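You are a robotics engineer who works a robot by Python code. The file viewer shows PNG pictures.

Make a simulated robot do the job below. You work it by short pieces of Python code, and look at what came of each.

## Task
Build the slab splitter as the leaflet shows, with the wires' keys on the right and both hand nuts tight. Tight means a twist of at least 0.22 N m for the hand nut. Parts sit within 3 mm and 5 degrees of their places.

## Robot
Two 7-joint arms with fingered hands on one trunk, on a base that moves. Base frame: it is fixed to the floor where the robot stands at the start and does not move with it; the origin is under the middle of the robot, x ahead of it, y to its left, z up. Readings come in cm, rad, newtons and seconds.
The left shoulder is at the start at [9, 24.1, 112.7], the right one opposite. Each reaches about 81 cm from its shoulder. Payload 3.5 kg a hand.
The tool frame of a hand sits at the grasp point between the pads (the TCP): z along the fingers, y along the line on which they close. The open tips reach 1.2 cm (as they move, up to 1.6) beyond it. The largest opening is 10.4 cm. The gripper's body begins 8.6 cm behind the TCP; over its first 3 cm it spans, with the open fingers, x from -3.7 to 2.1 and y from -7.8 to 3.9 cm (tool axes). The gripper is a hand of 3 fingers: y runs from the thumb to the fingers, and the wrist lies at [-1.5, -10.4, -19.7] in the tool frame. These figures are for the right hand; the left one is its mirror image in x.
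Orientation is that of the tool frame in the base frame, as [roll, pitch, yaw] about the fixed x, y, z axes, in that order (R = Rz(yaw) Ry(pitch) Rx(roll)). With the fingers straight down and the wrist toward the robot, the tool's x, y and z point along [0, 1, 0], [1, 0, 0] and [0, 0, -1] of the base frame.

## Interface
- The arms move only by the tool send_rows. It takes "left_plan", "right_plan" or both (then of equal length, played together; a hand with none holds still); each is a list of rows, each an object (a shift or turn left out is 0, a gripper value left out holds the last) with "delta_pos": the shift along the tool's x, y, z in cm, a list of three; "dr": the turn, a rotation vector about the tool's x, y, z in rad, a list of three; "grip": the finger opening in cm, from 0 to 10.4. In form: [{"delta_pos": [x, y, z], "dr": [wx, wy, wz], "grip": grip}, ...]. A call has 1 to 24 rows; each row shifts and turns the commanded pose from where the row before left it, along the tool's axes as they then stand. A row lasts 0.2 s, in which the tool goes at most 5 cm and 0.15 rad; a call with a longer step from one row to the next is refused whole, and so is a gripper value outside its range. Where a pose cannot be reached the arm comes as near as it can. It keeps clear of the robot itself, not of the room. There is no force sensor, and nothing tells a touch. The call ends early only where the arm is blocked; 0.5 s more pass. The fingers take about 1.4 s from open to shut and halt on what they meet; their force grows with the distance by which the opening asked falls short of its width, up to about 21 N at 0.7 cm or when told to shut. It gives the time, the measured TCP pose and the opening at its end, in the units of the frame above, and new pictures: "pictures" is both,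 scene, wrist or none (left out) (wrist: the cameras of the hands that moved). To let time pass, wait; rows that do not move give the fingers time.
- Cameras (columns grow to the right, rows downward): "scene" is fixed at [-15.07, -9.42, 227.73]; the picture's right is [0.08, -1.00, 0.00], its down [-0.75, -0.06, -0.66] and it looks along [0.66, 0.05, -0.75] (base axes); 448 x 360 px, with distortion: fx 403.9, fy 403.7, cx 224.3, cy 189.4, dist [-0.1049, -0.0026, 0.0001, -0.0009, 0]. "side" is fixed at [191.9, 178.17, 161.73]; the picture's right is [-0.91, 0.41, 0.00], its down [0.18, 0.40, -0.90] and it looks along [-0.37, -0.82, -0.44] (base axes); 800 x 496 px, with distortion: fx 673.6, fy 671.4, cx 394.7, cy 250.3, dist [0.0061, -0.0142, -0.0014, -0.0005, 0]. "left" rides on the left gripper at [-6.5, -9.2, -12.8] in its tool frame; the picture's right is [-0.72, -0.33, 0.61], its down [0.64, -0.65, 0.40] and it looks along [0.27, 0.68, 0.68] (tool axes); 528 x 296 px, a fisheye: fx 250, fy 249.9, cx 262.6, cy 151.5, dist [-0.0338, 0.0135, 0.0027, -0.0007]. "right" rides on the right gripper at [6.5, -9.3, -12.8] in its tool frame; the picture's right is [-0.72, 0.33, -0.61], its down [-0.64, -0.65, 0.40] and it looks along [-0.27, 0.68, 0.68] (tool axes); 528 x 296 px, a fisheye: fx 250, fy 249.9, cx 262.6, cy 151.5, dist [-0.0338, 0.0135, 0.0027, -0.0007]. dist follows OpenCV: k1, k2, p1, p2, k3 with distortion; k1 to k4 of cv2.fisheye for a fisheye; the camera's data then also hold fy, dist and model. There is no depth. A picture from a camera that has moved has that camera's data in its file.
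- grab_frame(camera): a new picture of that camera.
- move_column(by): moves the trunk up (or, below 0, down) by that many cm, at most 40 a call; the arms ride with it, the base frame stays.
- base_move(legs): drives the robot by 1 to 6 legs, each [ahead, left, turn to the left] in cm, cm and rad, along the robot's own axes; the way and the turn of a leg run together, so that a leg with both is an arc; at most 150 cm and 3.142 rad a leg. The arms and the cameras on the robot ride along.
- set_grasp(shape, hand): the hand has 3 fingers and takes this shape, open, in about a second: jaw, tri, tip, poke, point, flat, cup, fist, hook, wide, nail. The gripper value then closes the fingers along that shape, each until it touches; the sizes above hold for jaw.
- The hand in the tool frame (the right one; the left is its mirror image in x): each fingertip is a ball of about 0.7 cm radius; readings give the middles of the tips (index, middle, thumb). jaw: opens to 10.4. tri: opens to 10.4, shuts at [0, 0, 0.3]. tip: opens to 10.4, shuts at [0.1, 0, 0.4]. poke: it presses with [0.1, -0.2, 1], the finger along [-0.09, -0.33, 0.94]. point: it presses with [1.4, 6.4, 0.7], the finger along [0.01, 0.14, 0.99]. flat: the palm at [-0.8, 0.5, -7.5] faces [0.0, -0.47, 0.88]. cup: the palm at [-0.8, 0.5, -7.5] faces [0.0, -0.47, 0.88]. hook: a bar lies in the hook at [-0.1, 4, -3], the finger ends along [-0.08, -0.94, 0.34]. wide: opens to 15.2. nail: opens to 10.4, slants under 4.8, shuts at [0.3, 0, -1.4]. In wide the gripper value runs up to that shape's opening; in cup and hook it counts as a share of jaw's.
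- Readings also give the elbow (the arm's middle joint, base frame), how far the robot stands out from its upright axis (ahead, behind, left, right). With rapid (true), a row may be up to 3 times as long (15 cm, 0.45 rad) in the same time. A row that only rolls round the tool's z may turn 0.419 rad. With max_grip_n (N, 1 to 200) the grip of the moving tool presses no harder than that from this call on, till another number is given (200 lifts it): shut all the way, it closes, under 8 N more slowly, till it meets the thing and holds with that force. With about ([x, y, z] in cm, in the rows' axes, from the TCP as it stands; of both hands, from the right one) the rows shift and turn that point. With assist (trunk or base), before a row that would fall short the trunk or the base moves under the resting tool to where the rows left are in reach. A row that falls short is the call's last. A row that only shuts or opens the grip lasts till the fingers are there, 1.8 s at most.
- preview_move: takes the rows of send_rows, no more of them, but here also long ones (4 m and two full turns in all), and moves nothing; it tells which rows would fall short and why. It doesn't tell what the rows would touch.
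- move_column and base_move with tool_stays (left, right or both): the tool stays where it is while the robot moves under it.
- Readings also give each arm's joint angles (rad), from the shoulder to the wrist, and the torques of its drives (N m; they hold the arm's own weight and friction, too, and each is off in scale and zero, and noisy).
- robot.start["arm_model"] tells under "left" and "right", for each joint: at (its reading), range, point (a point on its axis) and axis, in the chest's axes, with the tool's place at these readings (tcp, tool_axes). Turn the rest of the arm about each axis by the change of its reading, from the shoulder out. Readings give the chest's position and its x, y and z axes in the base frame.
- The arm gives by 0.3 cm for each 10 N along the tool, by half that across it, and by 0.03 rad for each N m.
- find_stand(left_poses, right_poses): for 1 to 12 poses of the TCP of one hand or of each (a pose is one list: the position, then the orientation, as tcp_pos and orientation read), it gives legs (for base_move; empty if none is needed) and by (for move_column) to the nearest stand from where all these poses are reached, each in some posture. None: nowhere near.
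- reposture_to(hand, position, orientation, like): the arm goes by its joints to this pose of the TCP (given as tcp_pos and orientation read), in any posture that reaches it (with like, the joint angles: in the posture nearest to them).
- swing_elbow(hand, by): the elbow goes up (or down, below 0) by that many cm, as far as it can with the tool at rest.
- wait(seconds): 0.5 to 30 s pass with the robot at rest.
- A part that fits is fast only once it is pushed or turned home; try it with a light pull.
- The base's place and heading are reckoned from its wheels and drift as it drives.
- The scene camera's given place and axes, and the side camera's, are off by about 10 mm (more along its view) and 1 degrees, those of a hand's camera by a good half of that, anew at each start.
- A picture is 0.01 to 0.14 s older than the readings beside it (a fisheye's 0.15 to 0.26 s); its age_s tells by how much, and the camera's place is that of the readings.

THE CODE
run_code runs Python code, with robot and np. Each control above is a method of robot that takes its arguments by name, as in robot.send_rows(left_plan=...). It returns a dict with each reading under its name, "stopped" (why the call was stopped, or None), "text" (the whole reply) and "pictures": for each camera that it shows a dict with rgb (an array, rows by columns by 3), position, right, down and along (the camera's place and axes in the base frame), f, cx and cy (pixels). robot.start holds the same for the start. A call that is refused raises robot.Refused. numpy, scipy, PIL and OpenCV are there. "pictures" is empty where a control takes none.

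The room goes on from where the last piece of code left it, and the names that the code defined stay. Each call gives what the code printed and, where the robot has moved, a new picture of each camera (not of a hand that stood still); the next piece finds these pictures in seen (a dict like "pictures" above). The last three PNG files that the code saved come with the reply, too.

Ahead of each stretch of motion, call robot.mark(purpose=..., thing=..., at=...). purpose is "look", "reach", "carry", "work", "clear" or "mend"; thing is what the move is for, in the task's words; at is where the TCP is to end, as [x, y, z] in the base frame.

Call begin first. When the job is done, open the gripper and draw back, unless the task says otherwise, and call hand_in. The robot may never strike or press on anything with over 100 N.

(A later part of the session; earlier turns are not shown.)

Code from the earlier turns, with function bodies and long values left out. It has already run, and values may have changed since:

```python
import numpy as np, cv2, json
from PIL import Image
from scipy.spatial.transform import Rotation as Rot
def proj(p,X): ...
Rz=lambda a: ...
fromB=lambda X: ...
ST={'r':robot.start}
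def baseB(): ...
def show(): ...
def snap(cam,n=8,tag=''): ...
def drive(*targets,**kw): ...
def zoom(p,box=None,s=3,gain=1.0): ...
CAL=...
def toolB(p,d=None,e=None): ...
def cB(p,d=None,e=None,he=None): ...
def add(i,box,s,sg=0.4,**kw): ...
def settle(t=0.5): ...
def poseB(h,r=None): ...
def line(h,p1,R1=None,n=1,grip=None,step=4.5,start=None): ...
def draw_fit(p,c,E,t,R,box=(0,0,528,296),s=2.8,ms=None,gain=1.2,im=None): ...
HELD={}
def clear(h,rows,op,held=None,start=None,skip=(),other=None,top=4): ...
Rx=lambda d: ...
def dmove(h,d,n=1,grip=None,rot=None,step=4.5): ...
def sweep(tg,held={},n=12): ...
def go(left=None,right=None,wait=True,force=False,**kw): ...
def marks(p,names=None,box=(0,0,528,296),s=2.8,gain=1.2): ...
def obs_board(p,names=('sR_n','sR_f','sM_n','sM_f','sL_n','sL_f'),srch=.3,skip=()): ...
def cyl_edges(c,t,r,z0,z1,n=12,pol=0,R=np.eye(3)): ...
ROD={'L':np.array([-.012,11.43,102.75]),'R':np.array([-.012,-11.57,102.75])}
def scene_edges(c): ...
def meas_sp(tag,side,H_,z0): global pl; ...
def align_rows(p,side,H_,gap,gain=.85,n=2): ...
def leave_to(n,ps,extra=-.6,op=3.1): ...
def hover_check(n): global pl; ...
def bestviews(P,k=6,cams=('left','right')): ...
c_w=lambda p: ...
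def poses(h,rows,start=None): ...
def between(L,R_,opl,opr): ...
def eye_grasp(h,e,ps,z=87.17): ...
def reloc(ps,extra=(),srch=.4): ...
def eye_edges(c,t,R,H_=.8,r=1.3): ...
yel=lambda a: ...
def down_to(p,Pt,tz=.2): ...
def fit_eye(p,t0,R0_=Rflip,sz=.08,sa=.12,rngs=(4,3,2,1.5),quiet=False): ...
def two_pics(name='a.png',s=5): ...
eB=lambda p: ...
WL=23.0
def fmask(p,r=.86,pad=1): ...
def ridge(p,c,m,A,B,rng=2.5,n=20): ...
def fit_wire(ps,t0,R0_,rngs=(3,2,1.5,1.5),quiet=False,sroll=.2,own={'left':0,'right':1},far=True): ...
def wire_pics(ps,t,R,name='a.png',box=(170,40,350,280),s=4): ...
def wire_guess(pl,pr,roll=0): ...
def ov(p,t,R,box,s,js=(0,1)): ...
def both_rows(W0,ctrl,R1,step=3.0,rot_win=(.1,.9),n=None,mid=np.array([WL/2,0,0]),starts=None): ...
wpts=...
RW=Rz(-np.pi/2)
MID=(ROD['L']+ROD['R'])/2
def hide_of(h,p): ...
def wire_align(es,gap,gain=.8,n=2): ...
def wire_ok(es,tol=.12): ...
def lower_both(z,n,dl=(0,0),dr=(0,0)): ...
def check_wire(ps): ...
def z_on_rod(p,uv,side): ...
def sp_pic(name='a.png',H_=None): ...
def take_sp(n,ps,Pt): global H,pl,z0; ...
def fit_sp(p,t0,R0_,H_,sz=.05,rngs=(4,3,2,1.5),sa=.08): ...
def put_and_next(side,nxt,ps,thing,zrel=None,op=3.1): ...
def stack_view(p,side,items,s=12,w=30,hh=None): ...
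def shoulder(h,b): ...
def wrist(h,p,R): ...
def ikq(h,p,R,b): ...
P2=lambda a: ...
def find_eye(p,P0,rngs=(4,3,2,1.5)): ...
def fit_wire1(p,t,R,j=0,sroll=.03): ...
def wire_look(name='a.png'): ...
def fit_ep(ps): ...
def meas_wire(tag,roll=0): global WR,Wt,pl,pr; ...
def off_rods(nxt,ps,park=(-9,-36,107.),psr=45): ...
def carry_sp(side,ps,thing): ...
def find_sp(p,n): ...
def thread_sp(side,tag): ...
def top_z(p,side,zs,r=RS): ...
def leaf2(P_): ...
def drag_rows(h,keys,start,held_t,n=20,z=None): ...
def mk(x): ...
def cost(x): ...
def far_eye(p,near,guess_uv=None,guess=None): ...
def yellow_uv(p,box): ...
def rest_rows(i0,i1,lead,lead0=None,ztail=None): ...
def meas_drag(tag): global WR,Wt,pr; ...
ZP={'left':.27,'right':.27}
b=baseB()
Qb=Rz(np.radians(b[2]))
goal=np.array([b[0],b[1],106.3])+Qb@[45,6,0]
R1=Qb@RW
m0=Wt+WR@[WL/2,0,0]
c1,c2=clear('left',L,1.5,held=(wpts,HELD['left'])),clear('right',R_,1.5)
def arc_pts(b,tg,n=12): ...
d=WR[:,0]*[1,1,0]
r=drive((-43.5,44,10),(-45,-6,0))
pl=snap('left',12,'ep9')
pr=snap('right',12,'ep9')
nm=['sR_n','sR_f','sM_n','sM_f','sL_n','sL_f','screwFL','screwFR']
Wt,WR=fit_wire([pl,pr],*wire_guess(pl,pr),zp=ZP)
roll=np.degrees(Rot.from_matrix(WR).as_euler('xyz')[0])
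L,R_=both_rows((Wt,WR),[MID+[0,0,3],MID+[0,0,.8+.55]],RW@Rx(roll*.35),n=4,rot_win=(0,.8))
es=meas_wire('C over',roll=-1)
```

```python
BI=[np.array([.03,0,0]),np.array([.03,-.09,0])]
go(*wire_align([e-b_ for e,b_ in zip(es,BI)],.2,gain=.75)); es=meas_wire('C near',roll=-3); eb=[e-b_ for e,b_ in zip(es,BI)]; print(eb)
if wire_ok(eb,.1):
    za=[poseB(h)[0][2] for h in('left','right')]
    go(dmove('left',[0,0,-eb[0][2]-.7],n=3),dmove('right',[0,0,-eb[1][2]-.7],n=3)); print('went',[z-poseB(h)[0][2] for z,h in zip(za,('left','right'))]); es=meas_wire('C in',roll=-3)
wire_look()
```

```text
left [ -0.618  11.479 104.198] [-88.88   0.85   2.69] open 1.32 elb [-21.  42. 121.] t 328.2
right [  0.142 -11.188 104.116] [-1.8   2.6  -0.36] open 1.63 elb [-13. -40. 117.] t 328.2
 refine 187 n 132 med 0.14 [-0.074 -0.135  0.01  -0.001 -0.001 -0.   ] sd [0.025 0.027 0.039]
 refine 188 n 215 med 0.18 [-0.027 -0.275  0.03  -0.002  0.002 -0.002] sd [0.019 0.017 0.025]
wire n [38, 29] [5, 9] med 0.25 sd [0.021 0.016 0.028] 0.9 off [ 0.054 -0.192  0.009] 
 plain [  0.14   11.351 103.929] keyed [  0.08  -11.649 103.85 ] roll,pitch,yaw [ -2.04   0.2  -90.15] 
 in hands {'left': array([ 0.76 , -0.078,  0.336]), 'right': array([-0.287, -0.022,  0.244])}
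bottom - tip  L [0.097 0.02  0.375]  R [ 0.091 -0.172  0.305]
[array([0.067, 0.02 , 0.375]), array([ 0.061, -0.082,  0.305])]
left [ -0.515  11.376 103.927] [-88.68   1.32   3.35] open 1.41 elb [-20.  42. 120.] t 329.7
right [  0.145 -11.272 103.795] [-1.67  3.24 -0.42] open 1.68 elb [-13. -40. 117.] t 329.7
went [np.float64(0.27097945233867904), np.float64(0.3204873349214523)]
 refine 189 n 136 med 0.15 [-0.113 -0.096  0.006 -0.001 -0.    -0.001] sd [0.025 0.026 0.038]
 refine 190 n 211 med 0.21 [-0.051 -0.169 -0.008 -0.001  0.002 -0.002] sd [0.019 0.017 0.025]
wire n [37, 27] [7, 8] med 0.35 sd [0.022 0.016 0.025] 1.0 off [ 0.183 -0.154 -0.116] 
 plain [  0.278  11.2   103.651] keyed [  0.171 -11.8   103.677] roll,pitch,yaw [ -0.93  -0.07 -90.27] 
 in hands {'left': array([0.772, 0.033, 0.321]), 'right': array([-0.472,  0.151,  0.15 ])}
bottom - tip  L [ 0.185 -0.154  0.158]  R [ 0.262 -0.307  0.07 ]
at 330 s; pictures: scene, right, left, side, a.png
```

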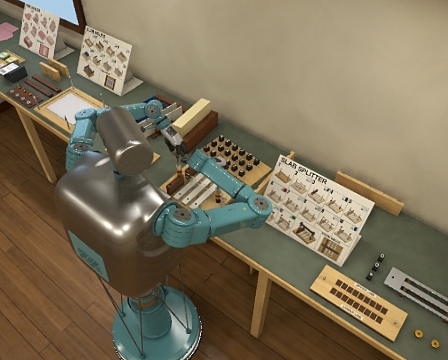

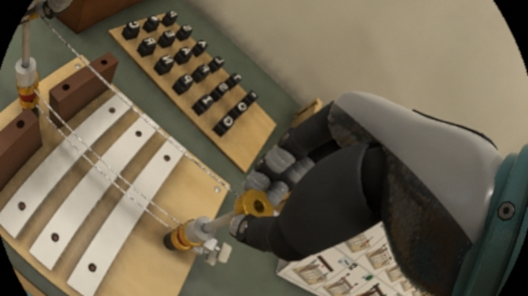

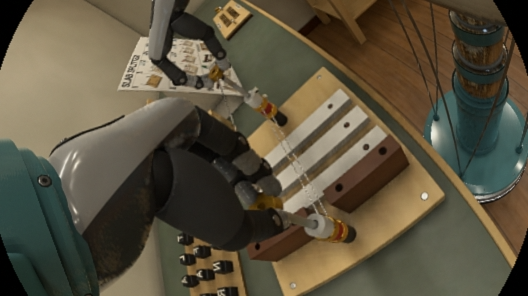

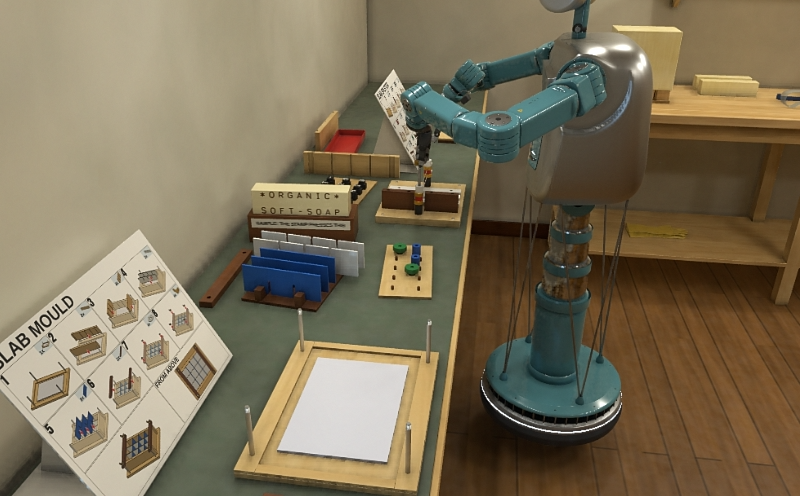

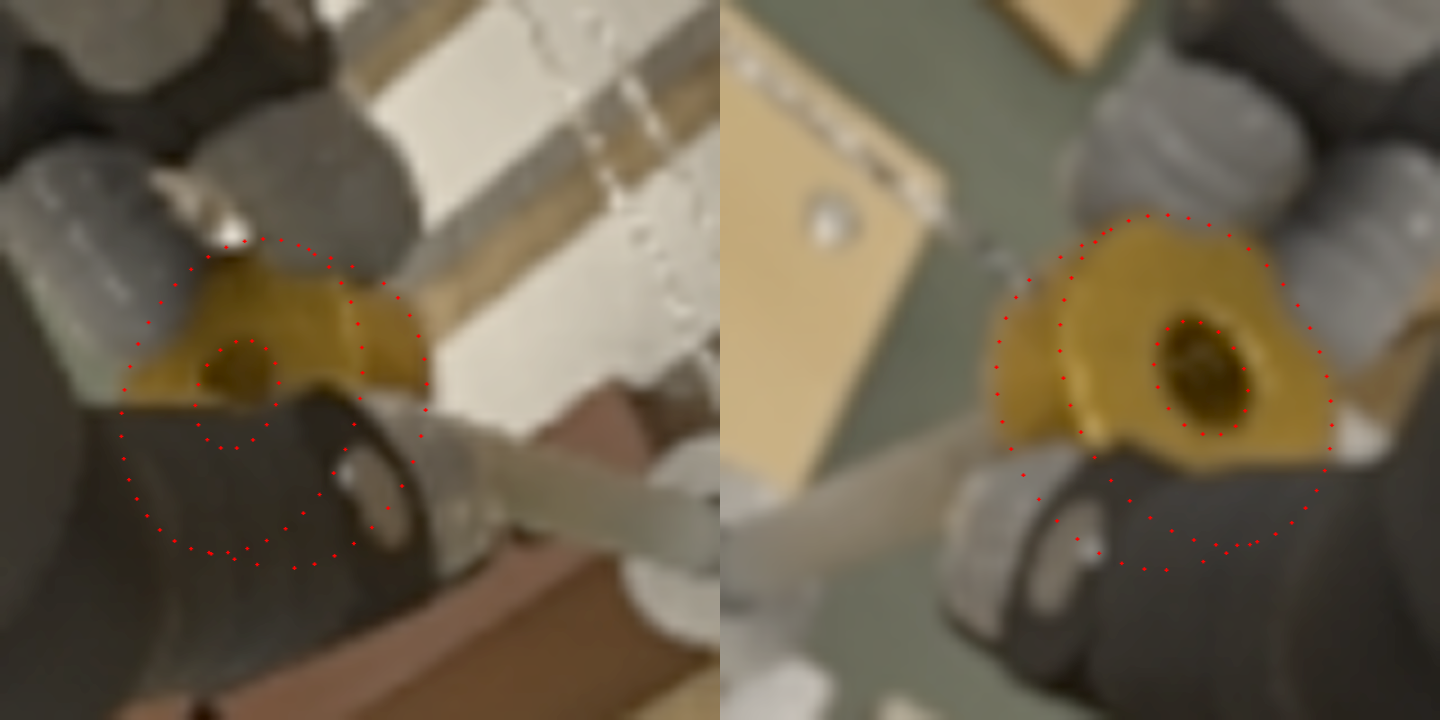

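```python
def wire_on_tips(dz=0):
    global Wt,WR
    zp={}
    for p in(pl,pr): P_,R_=toolB(p); zp[p['cam']]=P_[2]-(ROD['L'][2]+.8+dz)
    print(zp); Wt,WR=fit_wire([pl,pr],*wire_guess(pl,pr,-2),zp=zp); es=[Wt+fit_wire.off[k]+WR@[WL*k,0,-.8]-ROD['LR'[k]] for k in(0,1)]; print(es); return es
es=wire_on_tips(-.03)
ps_=snap('side',24,'side'); ims=[]; c=cB(ps_)
for k,sd in enumerate('LR'):
    u=proj(c,[ROD[sd]])[0]; w=16; box=(int(u[0]-w),int(u[1]-w),int(u[0]+w),int(u[1]+w+6)); s=22; im=zoom(ps_,box,s,1.3); tB=Wt+fit_wire.off[k]+WR@[WL*k,0,0]
    E=[e[0]+[*ROD[sd][:2],0] for e in cyl_edges(c,np.array([*ROD[sd][:2],0]),.4,97,102.5,12)]; E2=[tB+WR@e[0] for e in eye_edges(c,tB,WR)]
    for a in proj(c,E+E2): cv2.circle(im,tuple((((a-box[:2]+.5)*s-.5)*16).astype(int).tolist()),30,(255,0,0),-1,cv2.LINE_AA,4)
    ims.append(im)
Image.fromarray(np.hstack(ims)).save('a.png')
Image.fromarray(np.hstack([draw_fit(p,o[3],o[0],o[1],o[2],box=bx,s=4.5) for p,o,bx in zip((pl,pr),meas_wire.o,((190,50,400,260),(130,60,300,270)))])).save('b.png')
```

```text
{'left': np.float64(0.4623012127145074), 'right': np.float64(0.23782695376648633)}
wire n [34, 27] [6, 9] med 0.31 sd [0.021 0.016 0.024] 1.0 off [ 0.138 -0.047 -0.05 ] 
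 plain [  0.339  11.161 103.548] keyed [  0.188 -11.838 103.665] roll,pitch,yaw [ -1.05  -0.29 -90.38] 
 in hands {'left': array([0.845, 0.124, 0.462]), 'right': array([-0.457,  0.146,  0.13 ])}
[array([ 0.267, -0.249,  0.023]), array([ 0.254, -0.296,  0.09 ])]
at 330 s; pictures: a.png, b.png
```

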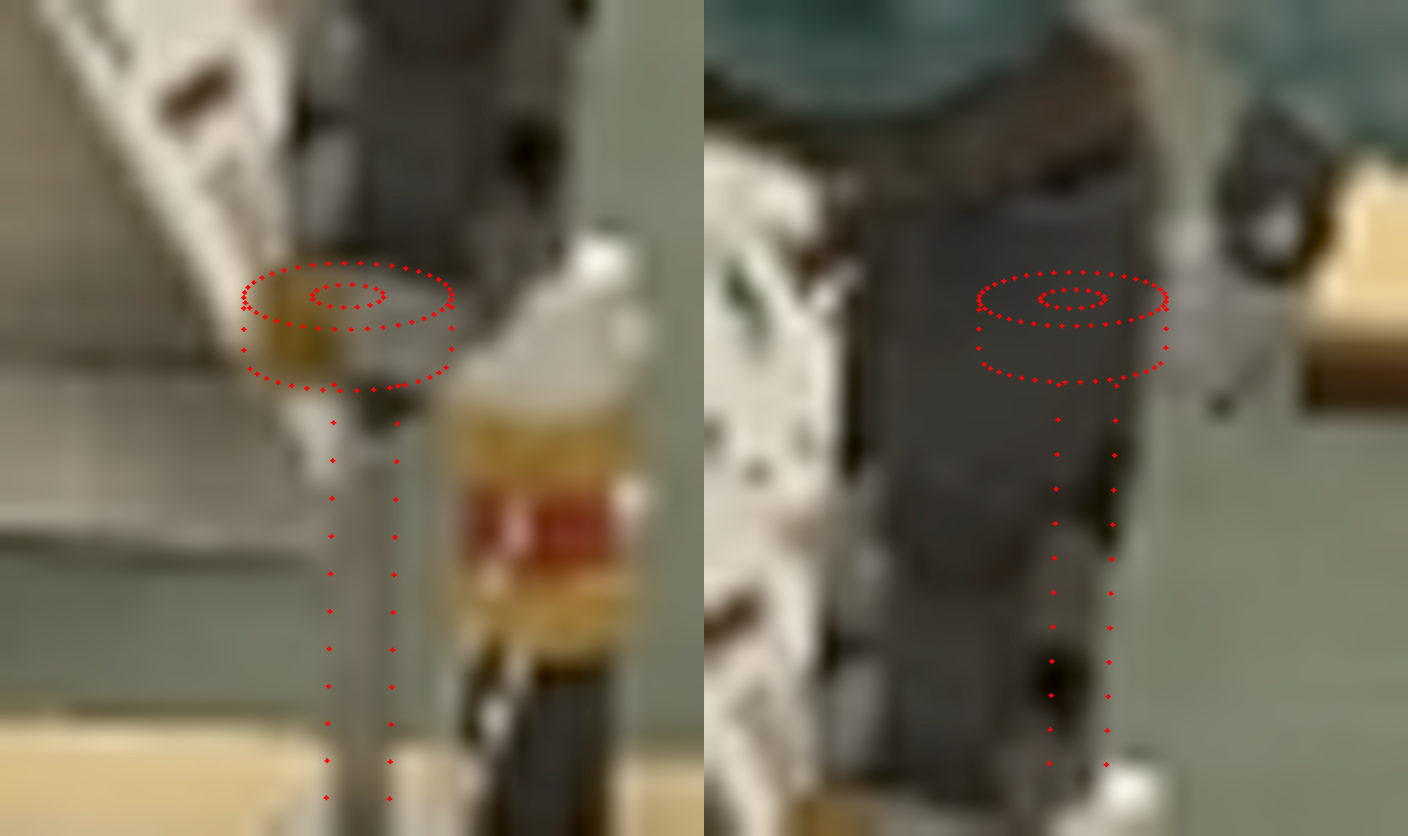

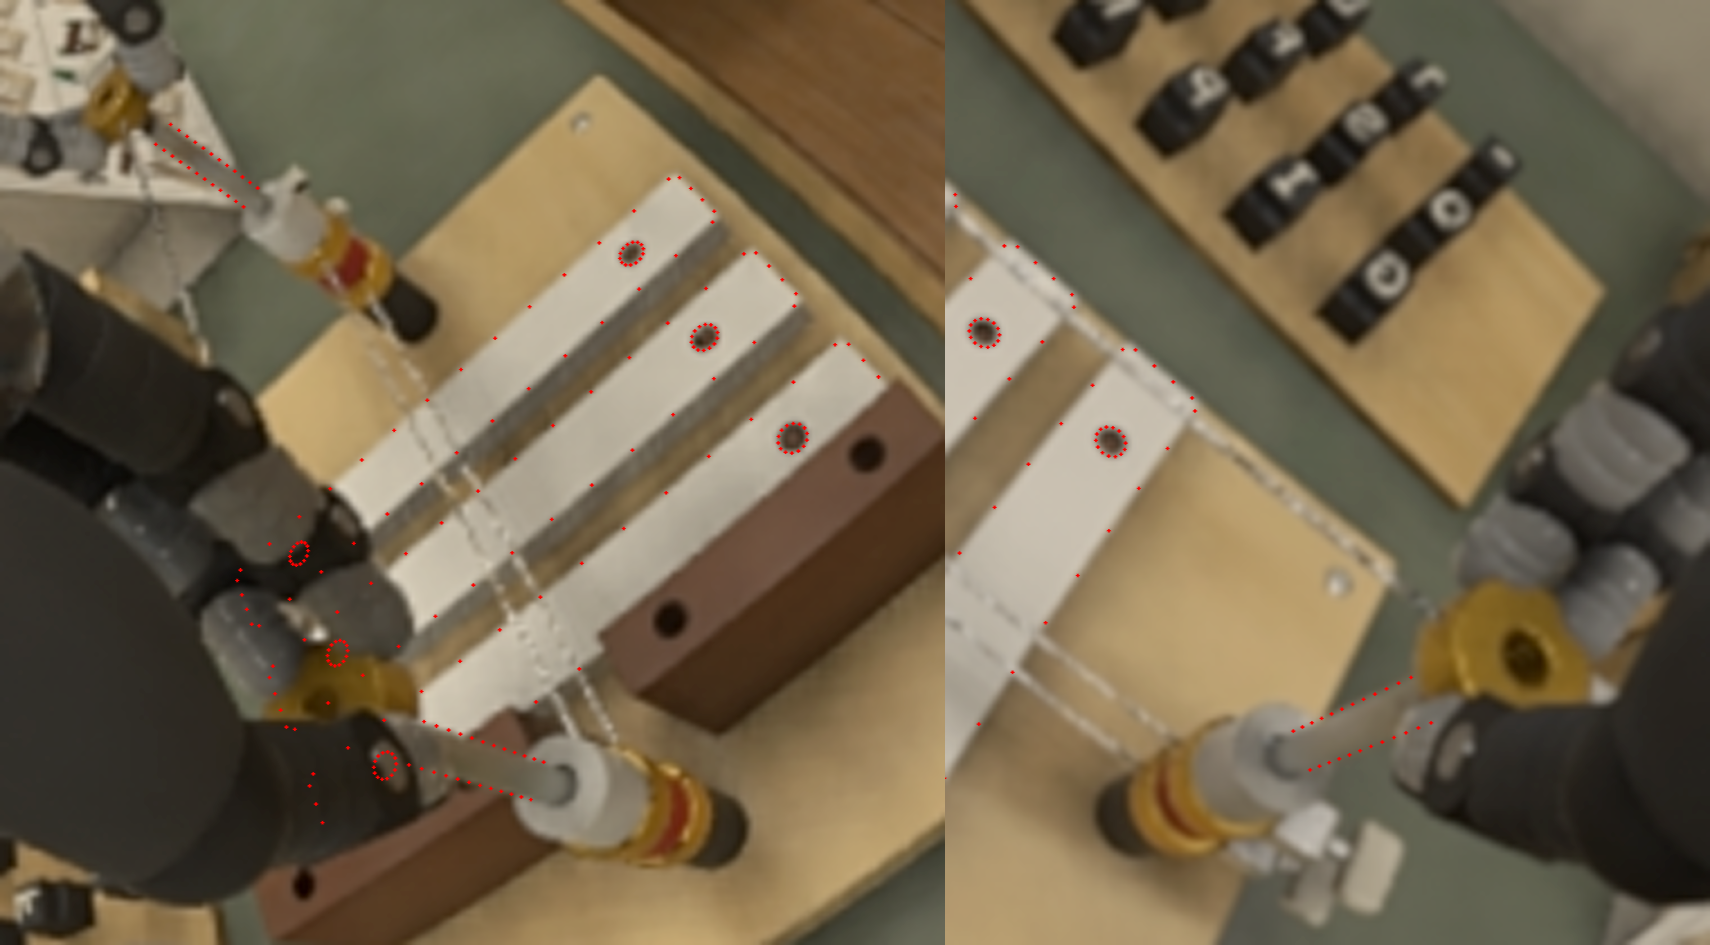

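```python
robot.mark(purpose='mend',thing='wire',at=list(fromB(poseB('left')[0]+[-.2,.2,.2])))
def updn(d): return [dmove(h,[0,0,.7],n=1)+line(h,poseB(h)[0]+[*dd,.9],start=(poseB(h)[0]+[0,0,.7],poseB(h)[1]),n=1) for h,dd in zip(('left','right'),d)]
go(*updn(((-.08,.1),(-.1,.1))))
ZP={'left':.33,'right':.22}
es=meas_wire('C eased',roll=-2); wire_look()
print(ST['r']['left_fingertips'],ST['r']['right_fingertips'])
```

```text
left [ -0.495  11.6   104.068] [-88.88   0.95   2.83] open 1.34 elb [-21.  41. 120.] t 330.8
right [  0.13  -11.181 103.853] [-1.6   2.56 -0.48] open 1.69 elb [-13. -39. 117.] t 330.8
 refine 192 n 135 med 0.16 [-0.121 -0.188  0.019 -0.001  0.     0.   ] sd [0.025 0.027 0.039]
 refine 193 n 213 med 0.19 [-0.088 -0.221  0.045 -0.001  0.002 -0.002] sd [0.019 0.017 0.025]
wire n [33, 27] [6, 7] med 0.32 sd [0.022 0.016 0.024] 1.0 off [ 0.105 -0.165 -0.047] 
 plain [  0.234  11.287 103.754] keyed [  0.064 -11.713 103.75 ] roll,pitch,yaw [ -2.93   0.01 -90.42] 
 in hands {'left': array([0.772, 0.045, 0.386]), 'right': array([-0.415,  0.056,  0.184])}
bottom - tip  L [ 0.153 -0.061  0.229]  R [ 0.088 -0.225  0.177]
[[-0.67, 0.96, 0.32], [1.24, 1.48, 0.28], [-0.07, -1.49, 0.23]] [[0.5, 1.45, 0.39], [-1.14, 1.46, 0.33], [0.03, -1.71, 0.28]]
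at 331 s; pictures: scene, side, a.png
```

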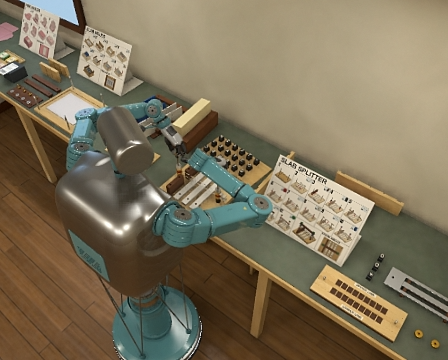

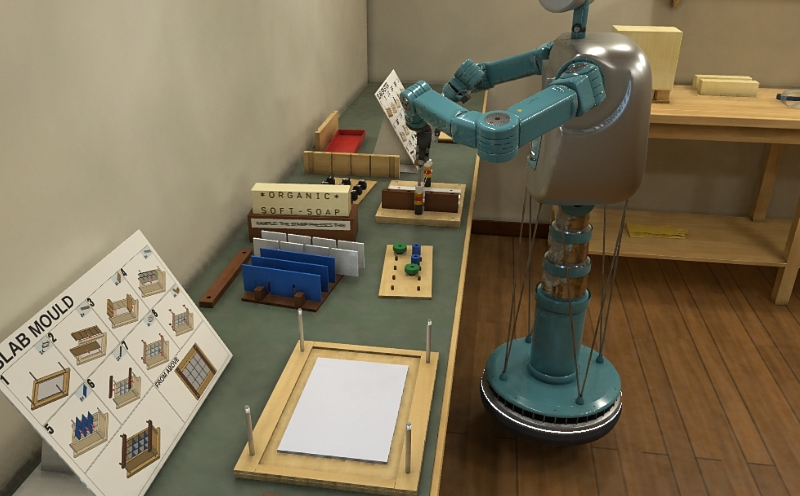

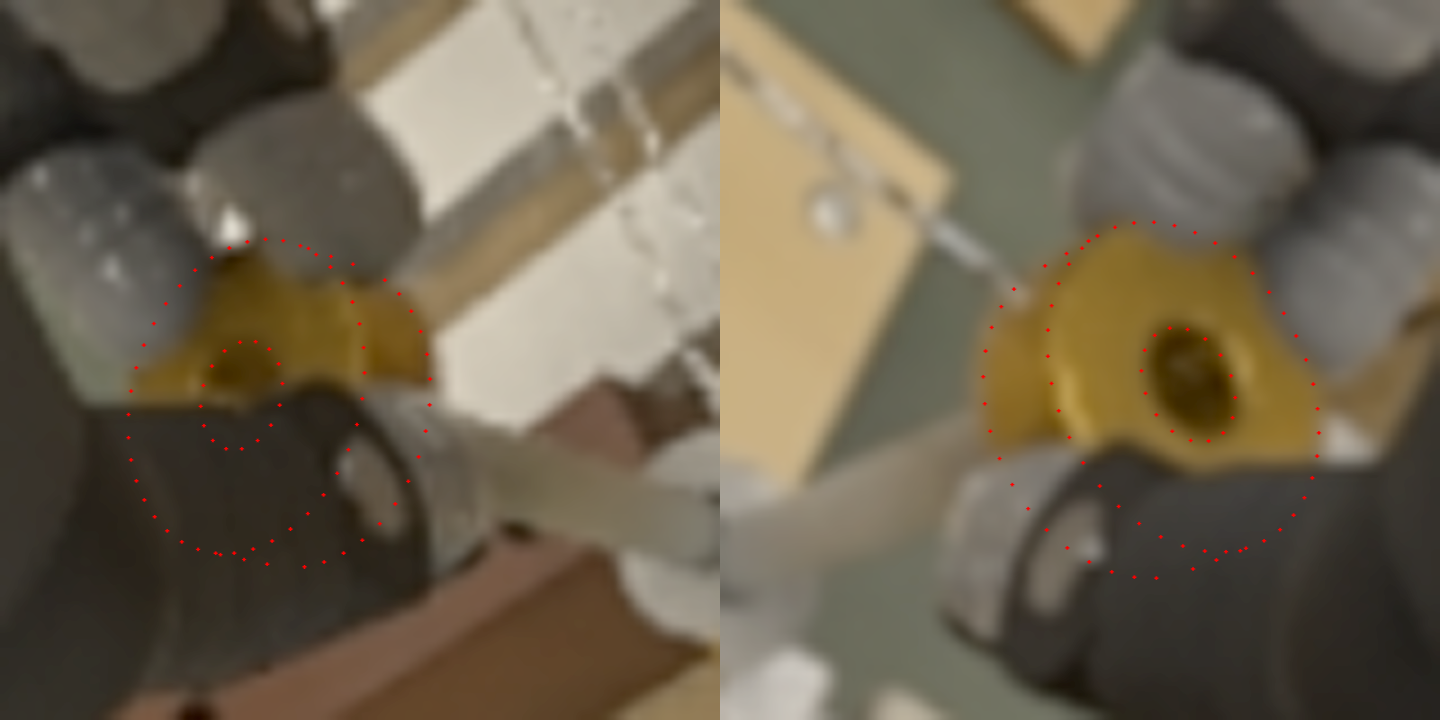

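```python
go(dmove('left',[-.13,.11,0],n=1),dmove('right',[-.08,.11,0],n=1))
es=meas_wire('C near2',roll=-2); eb=[e-b_ for e,b_ in zip(es,BI)]; print(eb)
def step_down(d,dl=(0,0),dr=(0,0)):
    za=[poseB(h)[0][2] for h in('left','right')]; go(dmove('left',[*dl,-d[0]],n=2),dmove('right',[*dr,-d[1]],n=2)); w=[float(z-poseB(h)[0][2]) for z,h in zip(za,('left','right'))]; print('asked',d,'went',w); return w
if wire_ok(eb,.08):
    w=step_down((eb[0][2]+.45,eb[1][2]+.45)); es=meas_wire('C in2',roll=-2)
wire_look()
```

```text
left [ -0.708  11.65  103.927] [-88.91   0.86   2.72] open 1.35 elb [-21.  41. 120.] t 332.0
right [  0.06  -11.092 103.827] [-1.62  2.58 -0.53] open 1.53 elb [-14. -39. 116.] t 332.0
 refine 194 n 132 med 0.13 [-0.165 -0.107  0.007 -0.001  0.001 -0.   ] sd [0.026 0.027 0.039]
 refine 195 n 213 med 0.19 [-0.119 -0.166  0.078 -0.001  0.002 -0.001] sd [0.019 0.017 0.025]
wire n [33, 27] [6, 8] med 0.26 sd [0.02  0.015 0.023] 1.0 off [ 0.133 -0.145 -0.061] 
 plain [  0.013  11.445 103.556] keyed [ -0.095 -11.554 103.733] roll,pitch,yaw [ -2.53  -0.44 -90.27] 
 in hands {'left': array([0.732, 0.023, 0.387]), 'right': array([-0.409,  0.02 ,  0.19 ])}
bottom - tip  L [-0.077  0.082  0.037]  R [-0.052 -0.062  0.153]
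[array([-0.107,  0.082,  0.037]), array([-0.082,  0.028,  0.153])]
at 332 s; pictures: scene, side, a.png
```

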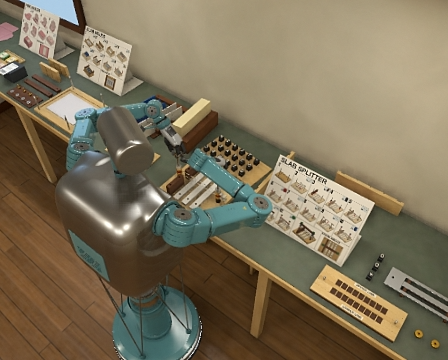

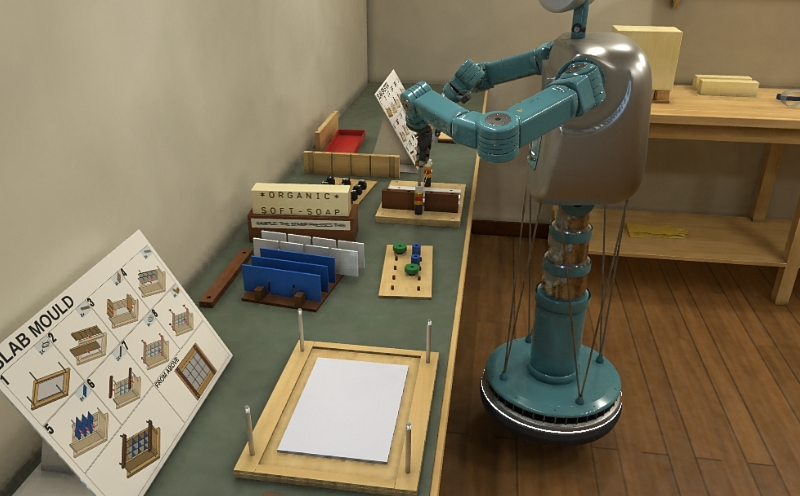

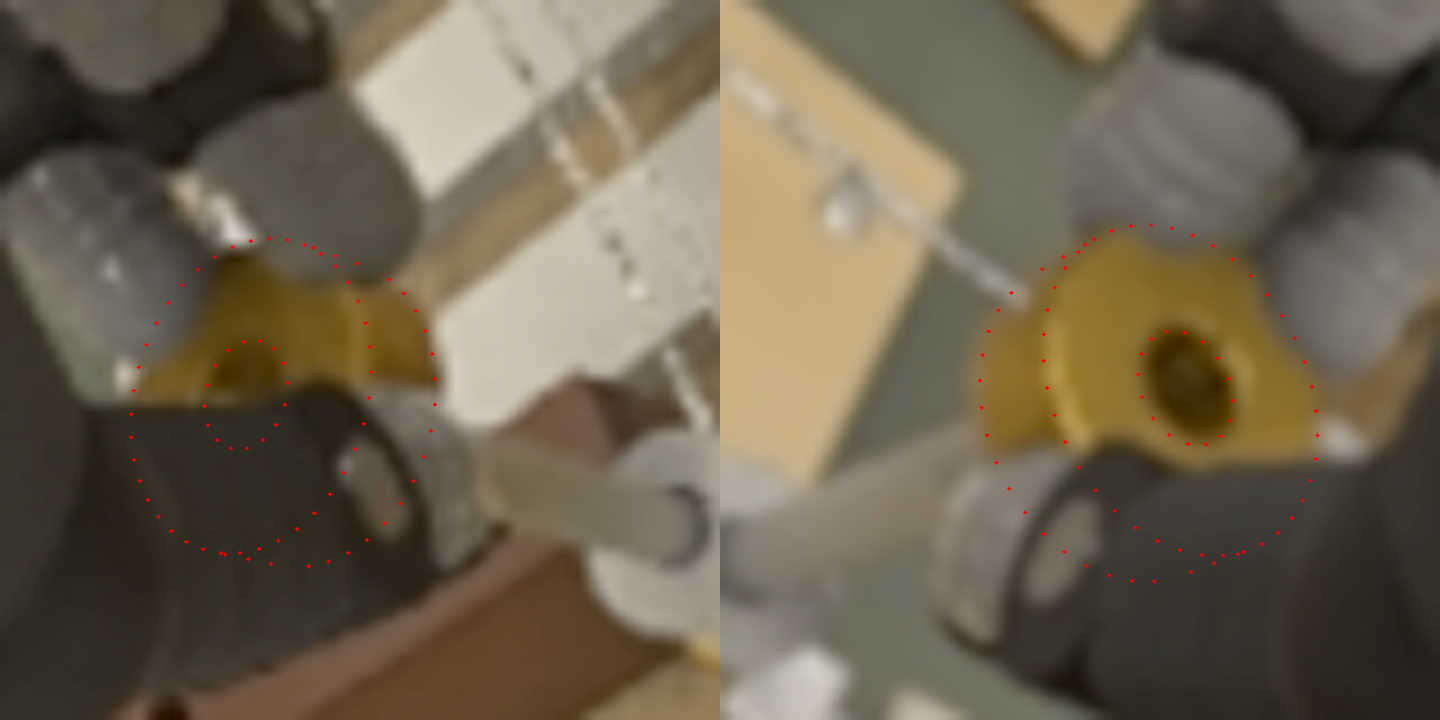

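```python
robot.mark(purpose='carry',thing='wire',at=list(fromB(np.array([0,0,97.8]))))
w=step_down((.5,.6),dl=(.02,0),dr=(.02,0)); es=meas_wire('C in2',roll=-2); wire_look()
```

```text
left [ -0.674  11.667 103.435] [-89.     0.81   2.67] open 1.35 elb [-21.  42. 120.] t 333.3
right [ -0.066 -11.173 103.25 ] [-1.64  2.65 -0.52] open 1.52 elb [-13. -39. 116.] t 333.3
asked (0.5, 0.6) went [0.4927441392576952, 0.5771967245092782]
 refine 196 n 127 med 0.16 [-0.088 -0.113  0.035 -0.001  0.001  0.001] sd [0.027 0.028 0.039]
 refine 197 n 207 med 0.19 [ 0.002 -0.092  0.006 -0.001  0.002 -0.001] sd [0.019 0.017 0.025]
wire n [32, 26] [4, 9] med 0.21 sd [0.021 0.015 0.024] 1.0 off [ 0.089 -0.17  -0.058] 
 plain [  0.026  11.413 103.085] keyed [ -0.026 -11.587 103.113] roll,pitch,yaw [ -2.93  -0.07 -90.13] 
 in hands {'left': array([0.743, 0.041, 0.393]), 'right': array([-0.396,  0.023,  0.199])}
bottom - tip  L [-0.048  0.067 -0.435]  R [-0.01  -0.102 -0.465]
at 333 s; pictures: scene, right, left, side, a.png
```

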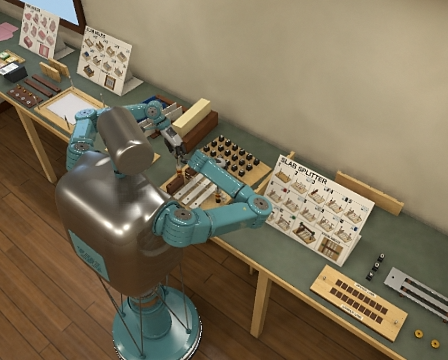

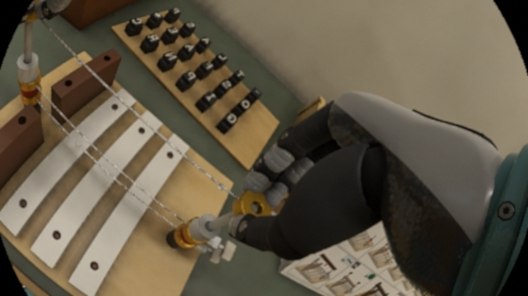

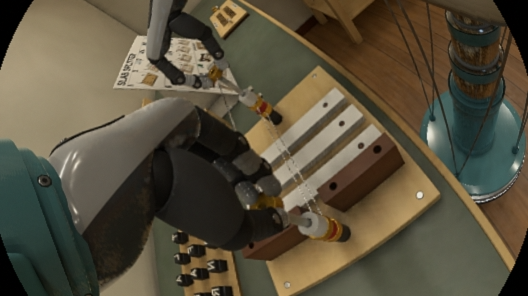

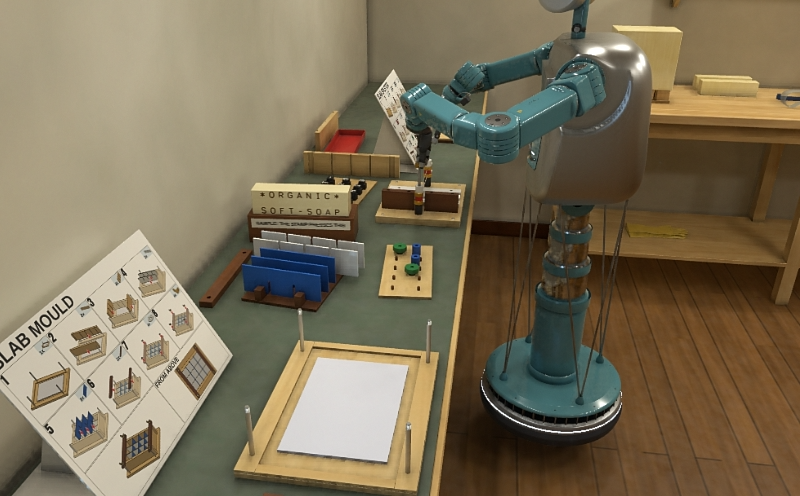

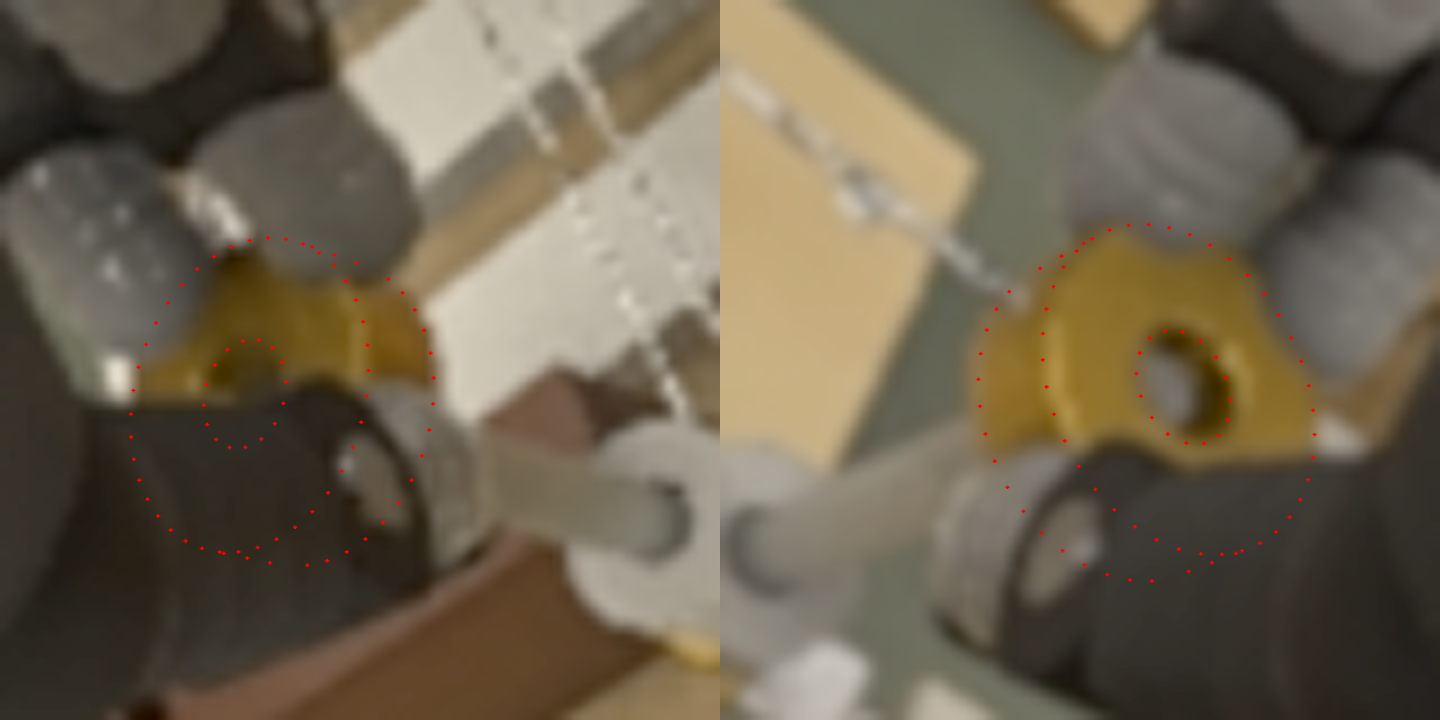

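```python
import inspect
w=step_down((0.8,0.8))
```

```text
left [ -0.722  11.73  102.521] [-88.82   0.84   2.63] open 1.4 elb [-21.  42. 120.] t 334.5
right [  0.016 -11.056 102.508] [-1.61  2.65 -0.48] open 1.49 elb [-13. -39. 116.] t 334.5
asked (0.8, 0.8) went [0.9133888074432974, 0.7419473981100282]
at 335 s; pictures: scene, right, left, side
```

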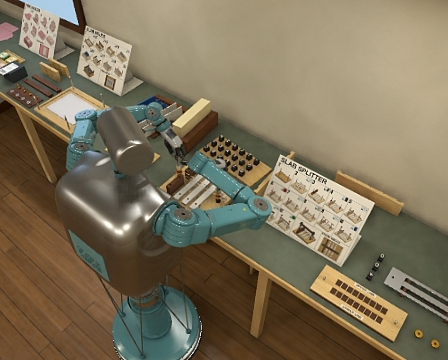

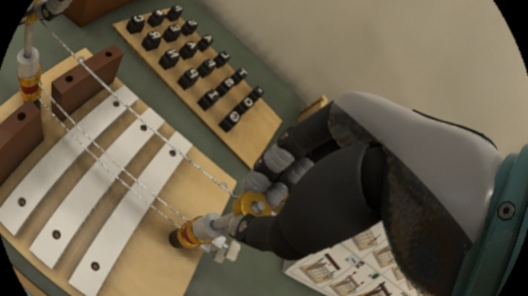

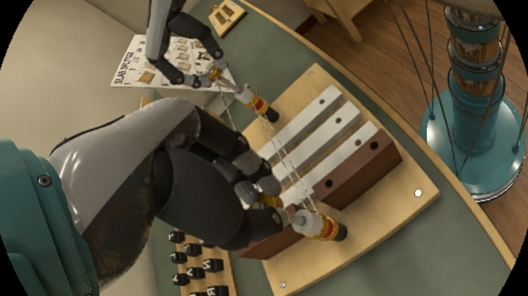

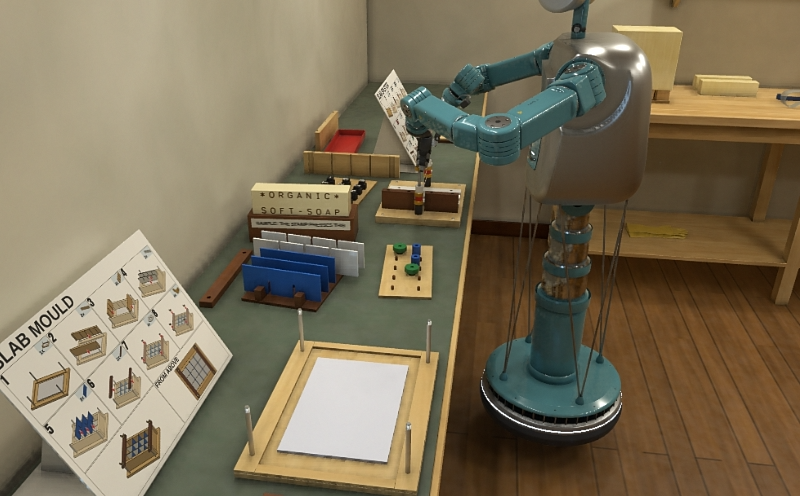

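```python
es=meas_wire('C in2'); wire_look(); print(HELD['left'][0],HELD['right'][0]); print(Wt,WR)
```

```text
refine 198 n 119 med 0.17 [-0.08  -0.096  0.052 -0.002  0.    -0.001] sd [0.028 0.03  0.04 ]
 refine 199 n 202 med 0.20 [-0.026 -0.187  0.045 -0.001  0.002 -0.002] sd [0.019 0.018 0.024]
wire n [30, 26] [3, 11] med 0.20 sd [0.02  0.019 0.023] 1.1 off [ 0.1   -0.137 -0.053] 
 plain [  0.025  11.461 102.207] keyed [  0.001 -11.538 102.362] roll,pitch,yaw [ -2.47  -0.39 -90.06] 
 in hands {'left': array([0.78 , 0.095, 0.386]), 'right': array([-0.393,  0.033,  0.199])}
bottom - tip  L [-0.048  0.095 -1.316]  R [ 0.028 -0.042 -1.214]
[0.78  0.095 0.386] [-0.393  0.033  0.199]
[  0.025  11.461 102.207] [[-0.001  0.999  0.043]
 [-1.    -0.001  0.007]
 [ 0.007 -0.043  0.999]]
at 335 s; pictures: a.png
```

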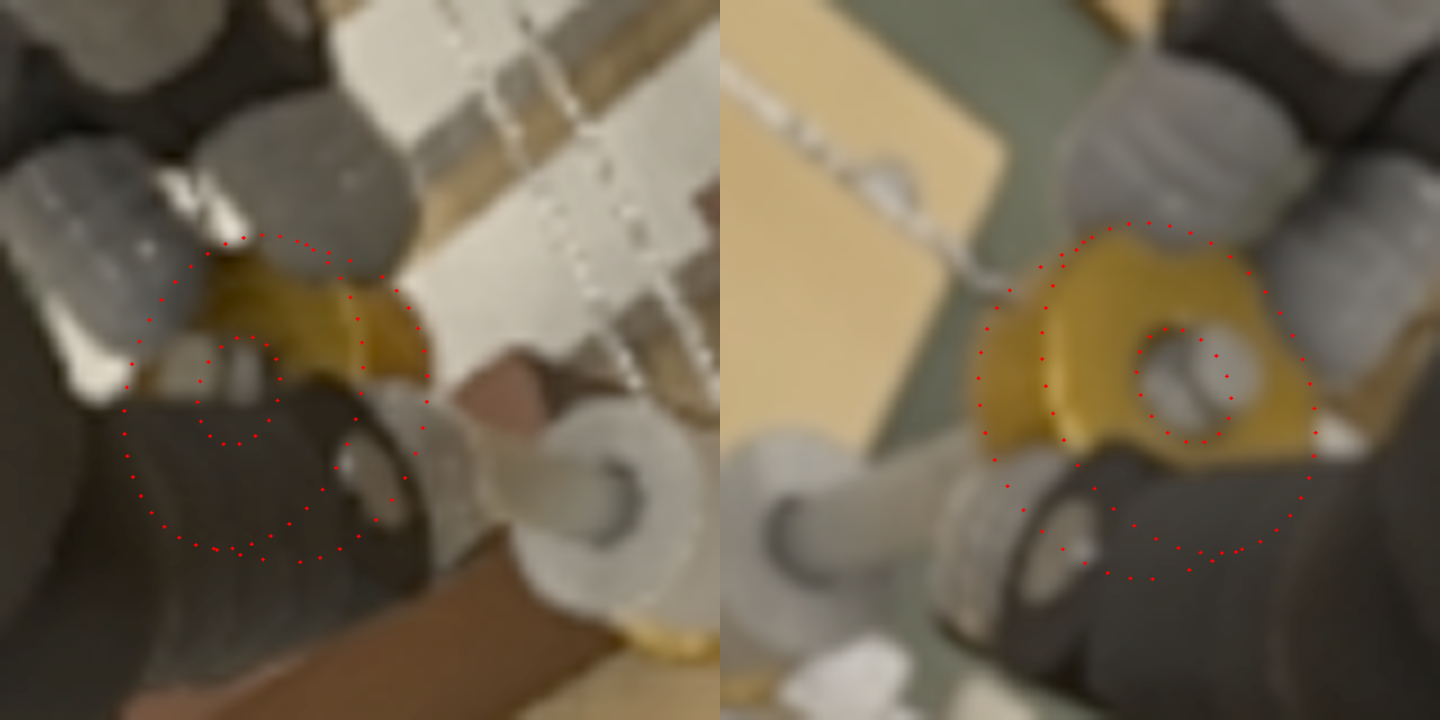

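```python
go(*lower_both(97.65,5))
pl=snap('left',14,'C seat'); pr=snap('right',14,'C seat')
es=meas_wire('C seat'); wire_look()
```

```text
left [-0.702 11.583 97.959] [-88.92   0.84   2.73] open 1.44 elb [-21.  41. 118.] t 336.5
right [  0.032 -11.169  97.757] [-1.73  2.85 -0.44] open 1.73 elb [-15. -40. 114.] t 336.5
 refine 202 n 82 med 0.14 [-0.095 -0.084  0.055 -0.001  0.001 -0.001] sd [0.029 0.037 0.04 ]
 refine 203 n 182 med 0.20 [-0.075 -0.176 -0.015 -0.     0.003 -0.   ] sd [0.017 0.014 0.022]
wire n [27, 20] [5, 9] med 0.23 sd [0.02  0.02  0.024] 1.0 off [ 0.055 -0.12  -0.041] 
 plain [ 0.059 11.368 97.682] keyed [  0.018 -11.631  97.624] roll,pitch,yaw [ -0.37   0.15 -90.1 ] 
 in hands {'left': array([0.804, 0.096, 0.36 ]), 'right': array([-0.405,  0.104,  0.16 ])}
bottom - tip  L [ 0.039  0.001 -5.847]  R [ 0.052 -0.12  -5.947]
at 337 s; pictures: scene, right, left, side, a.png
```

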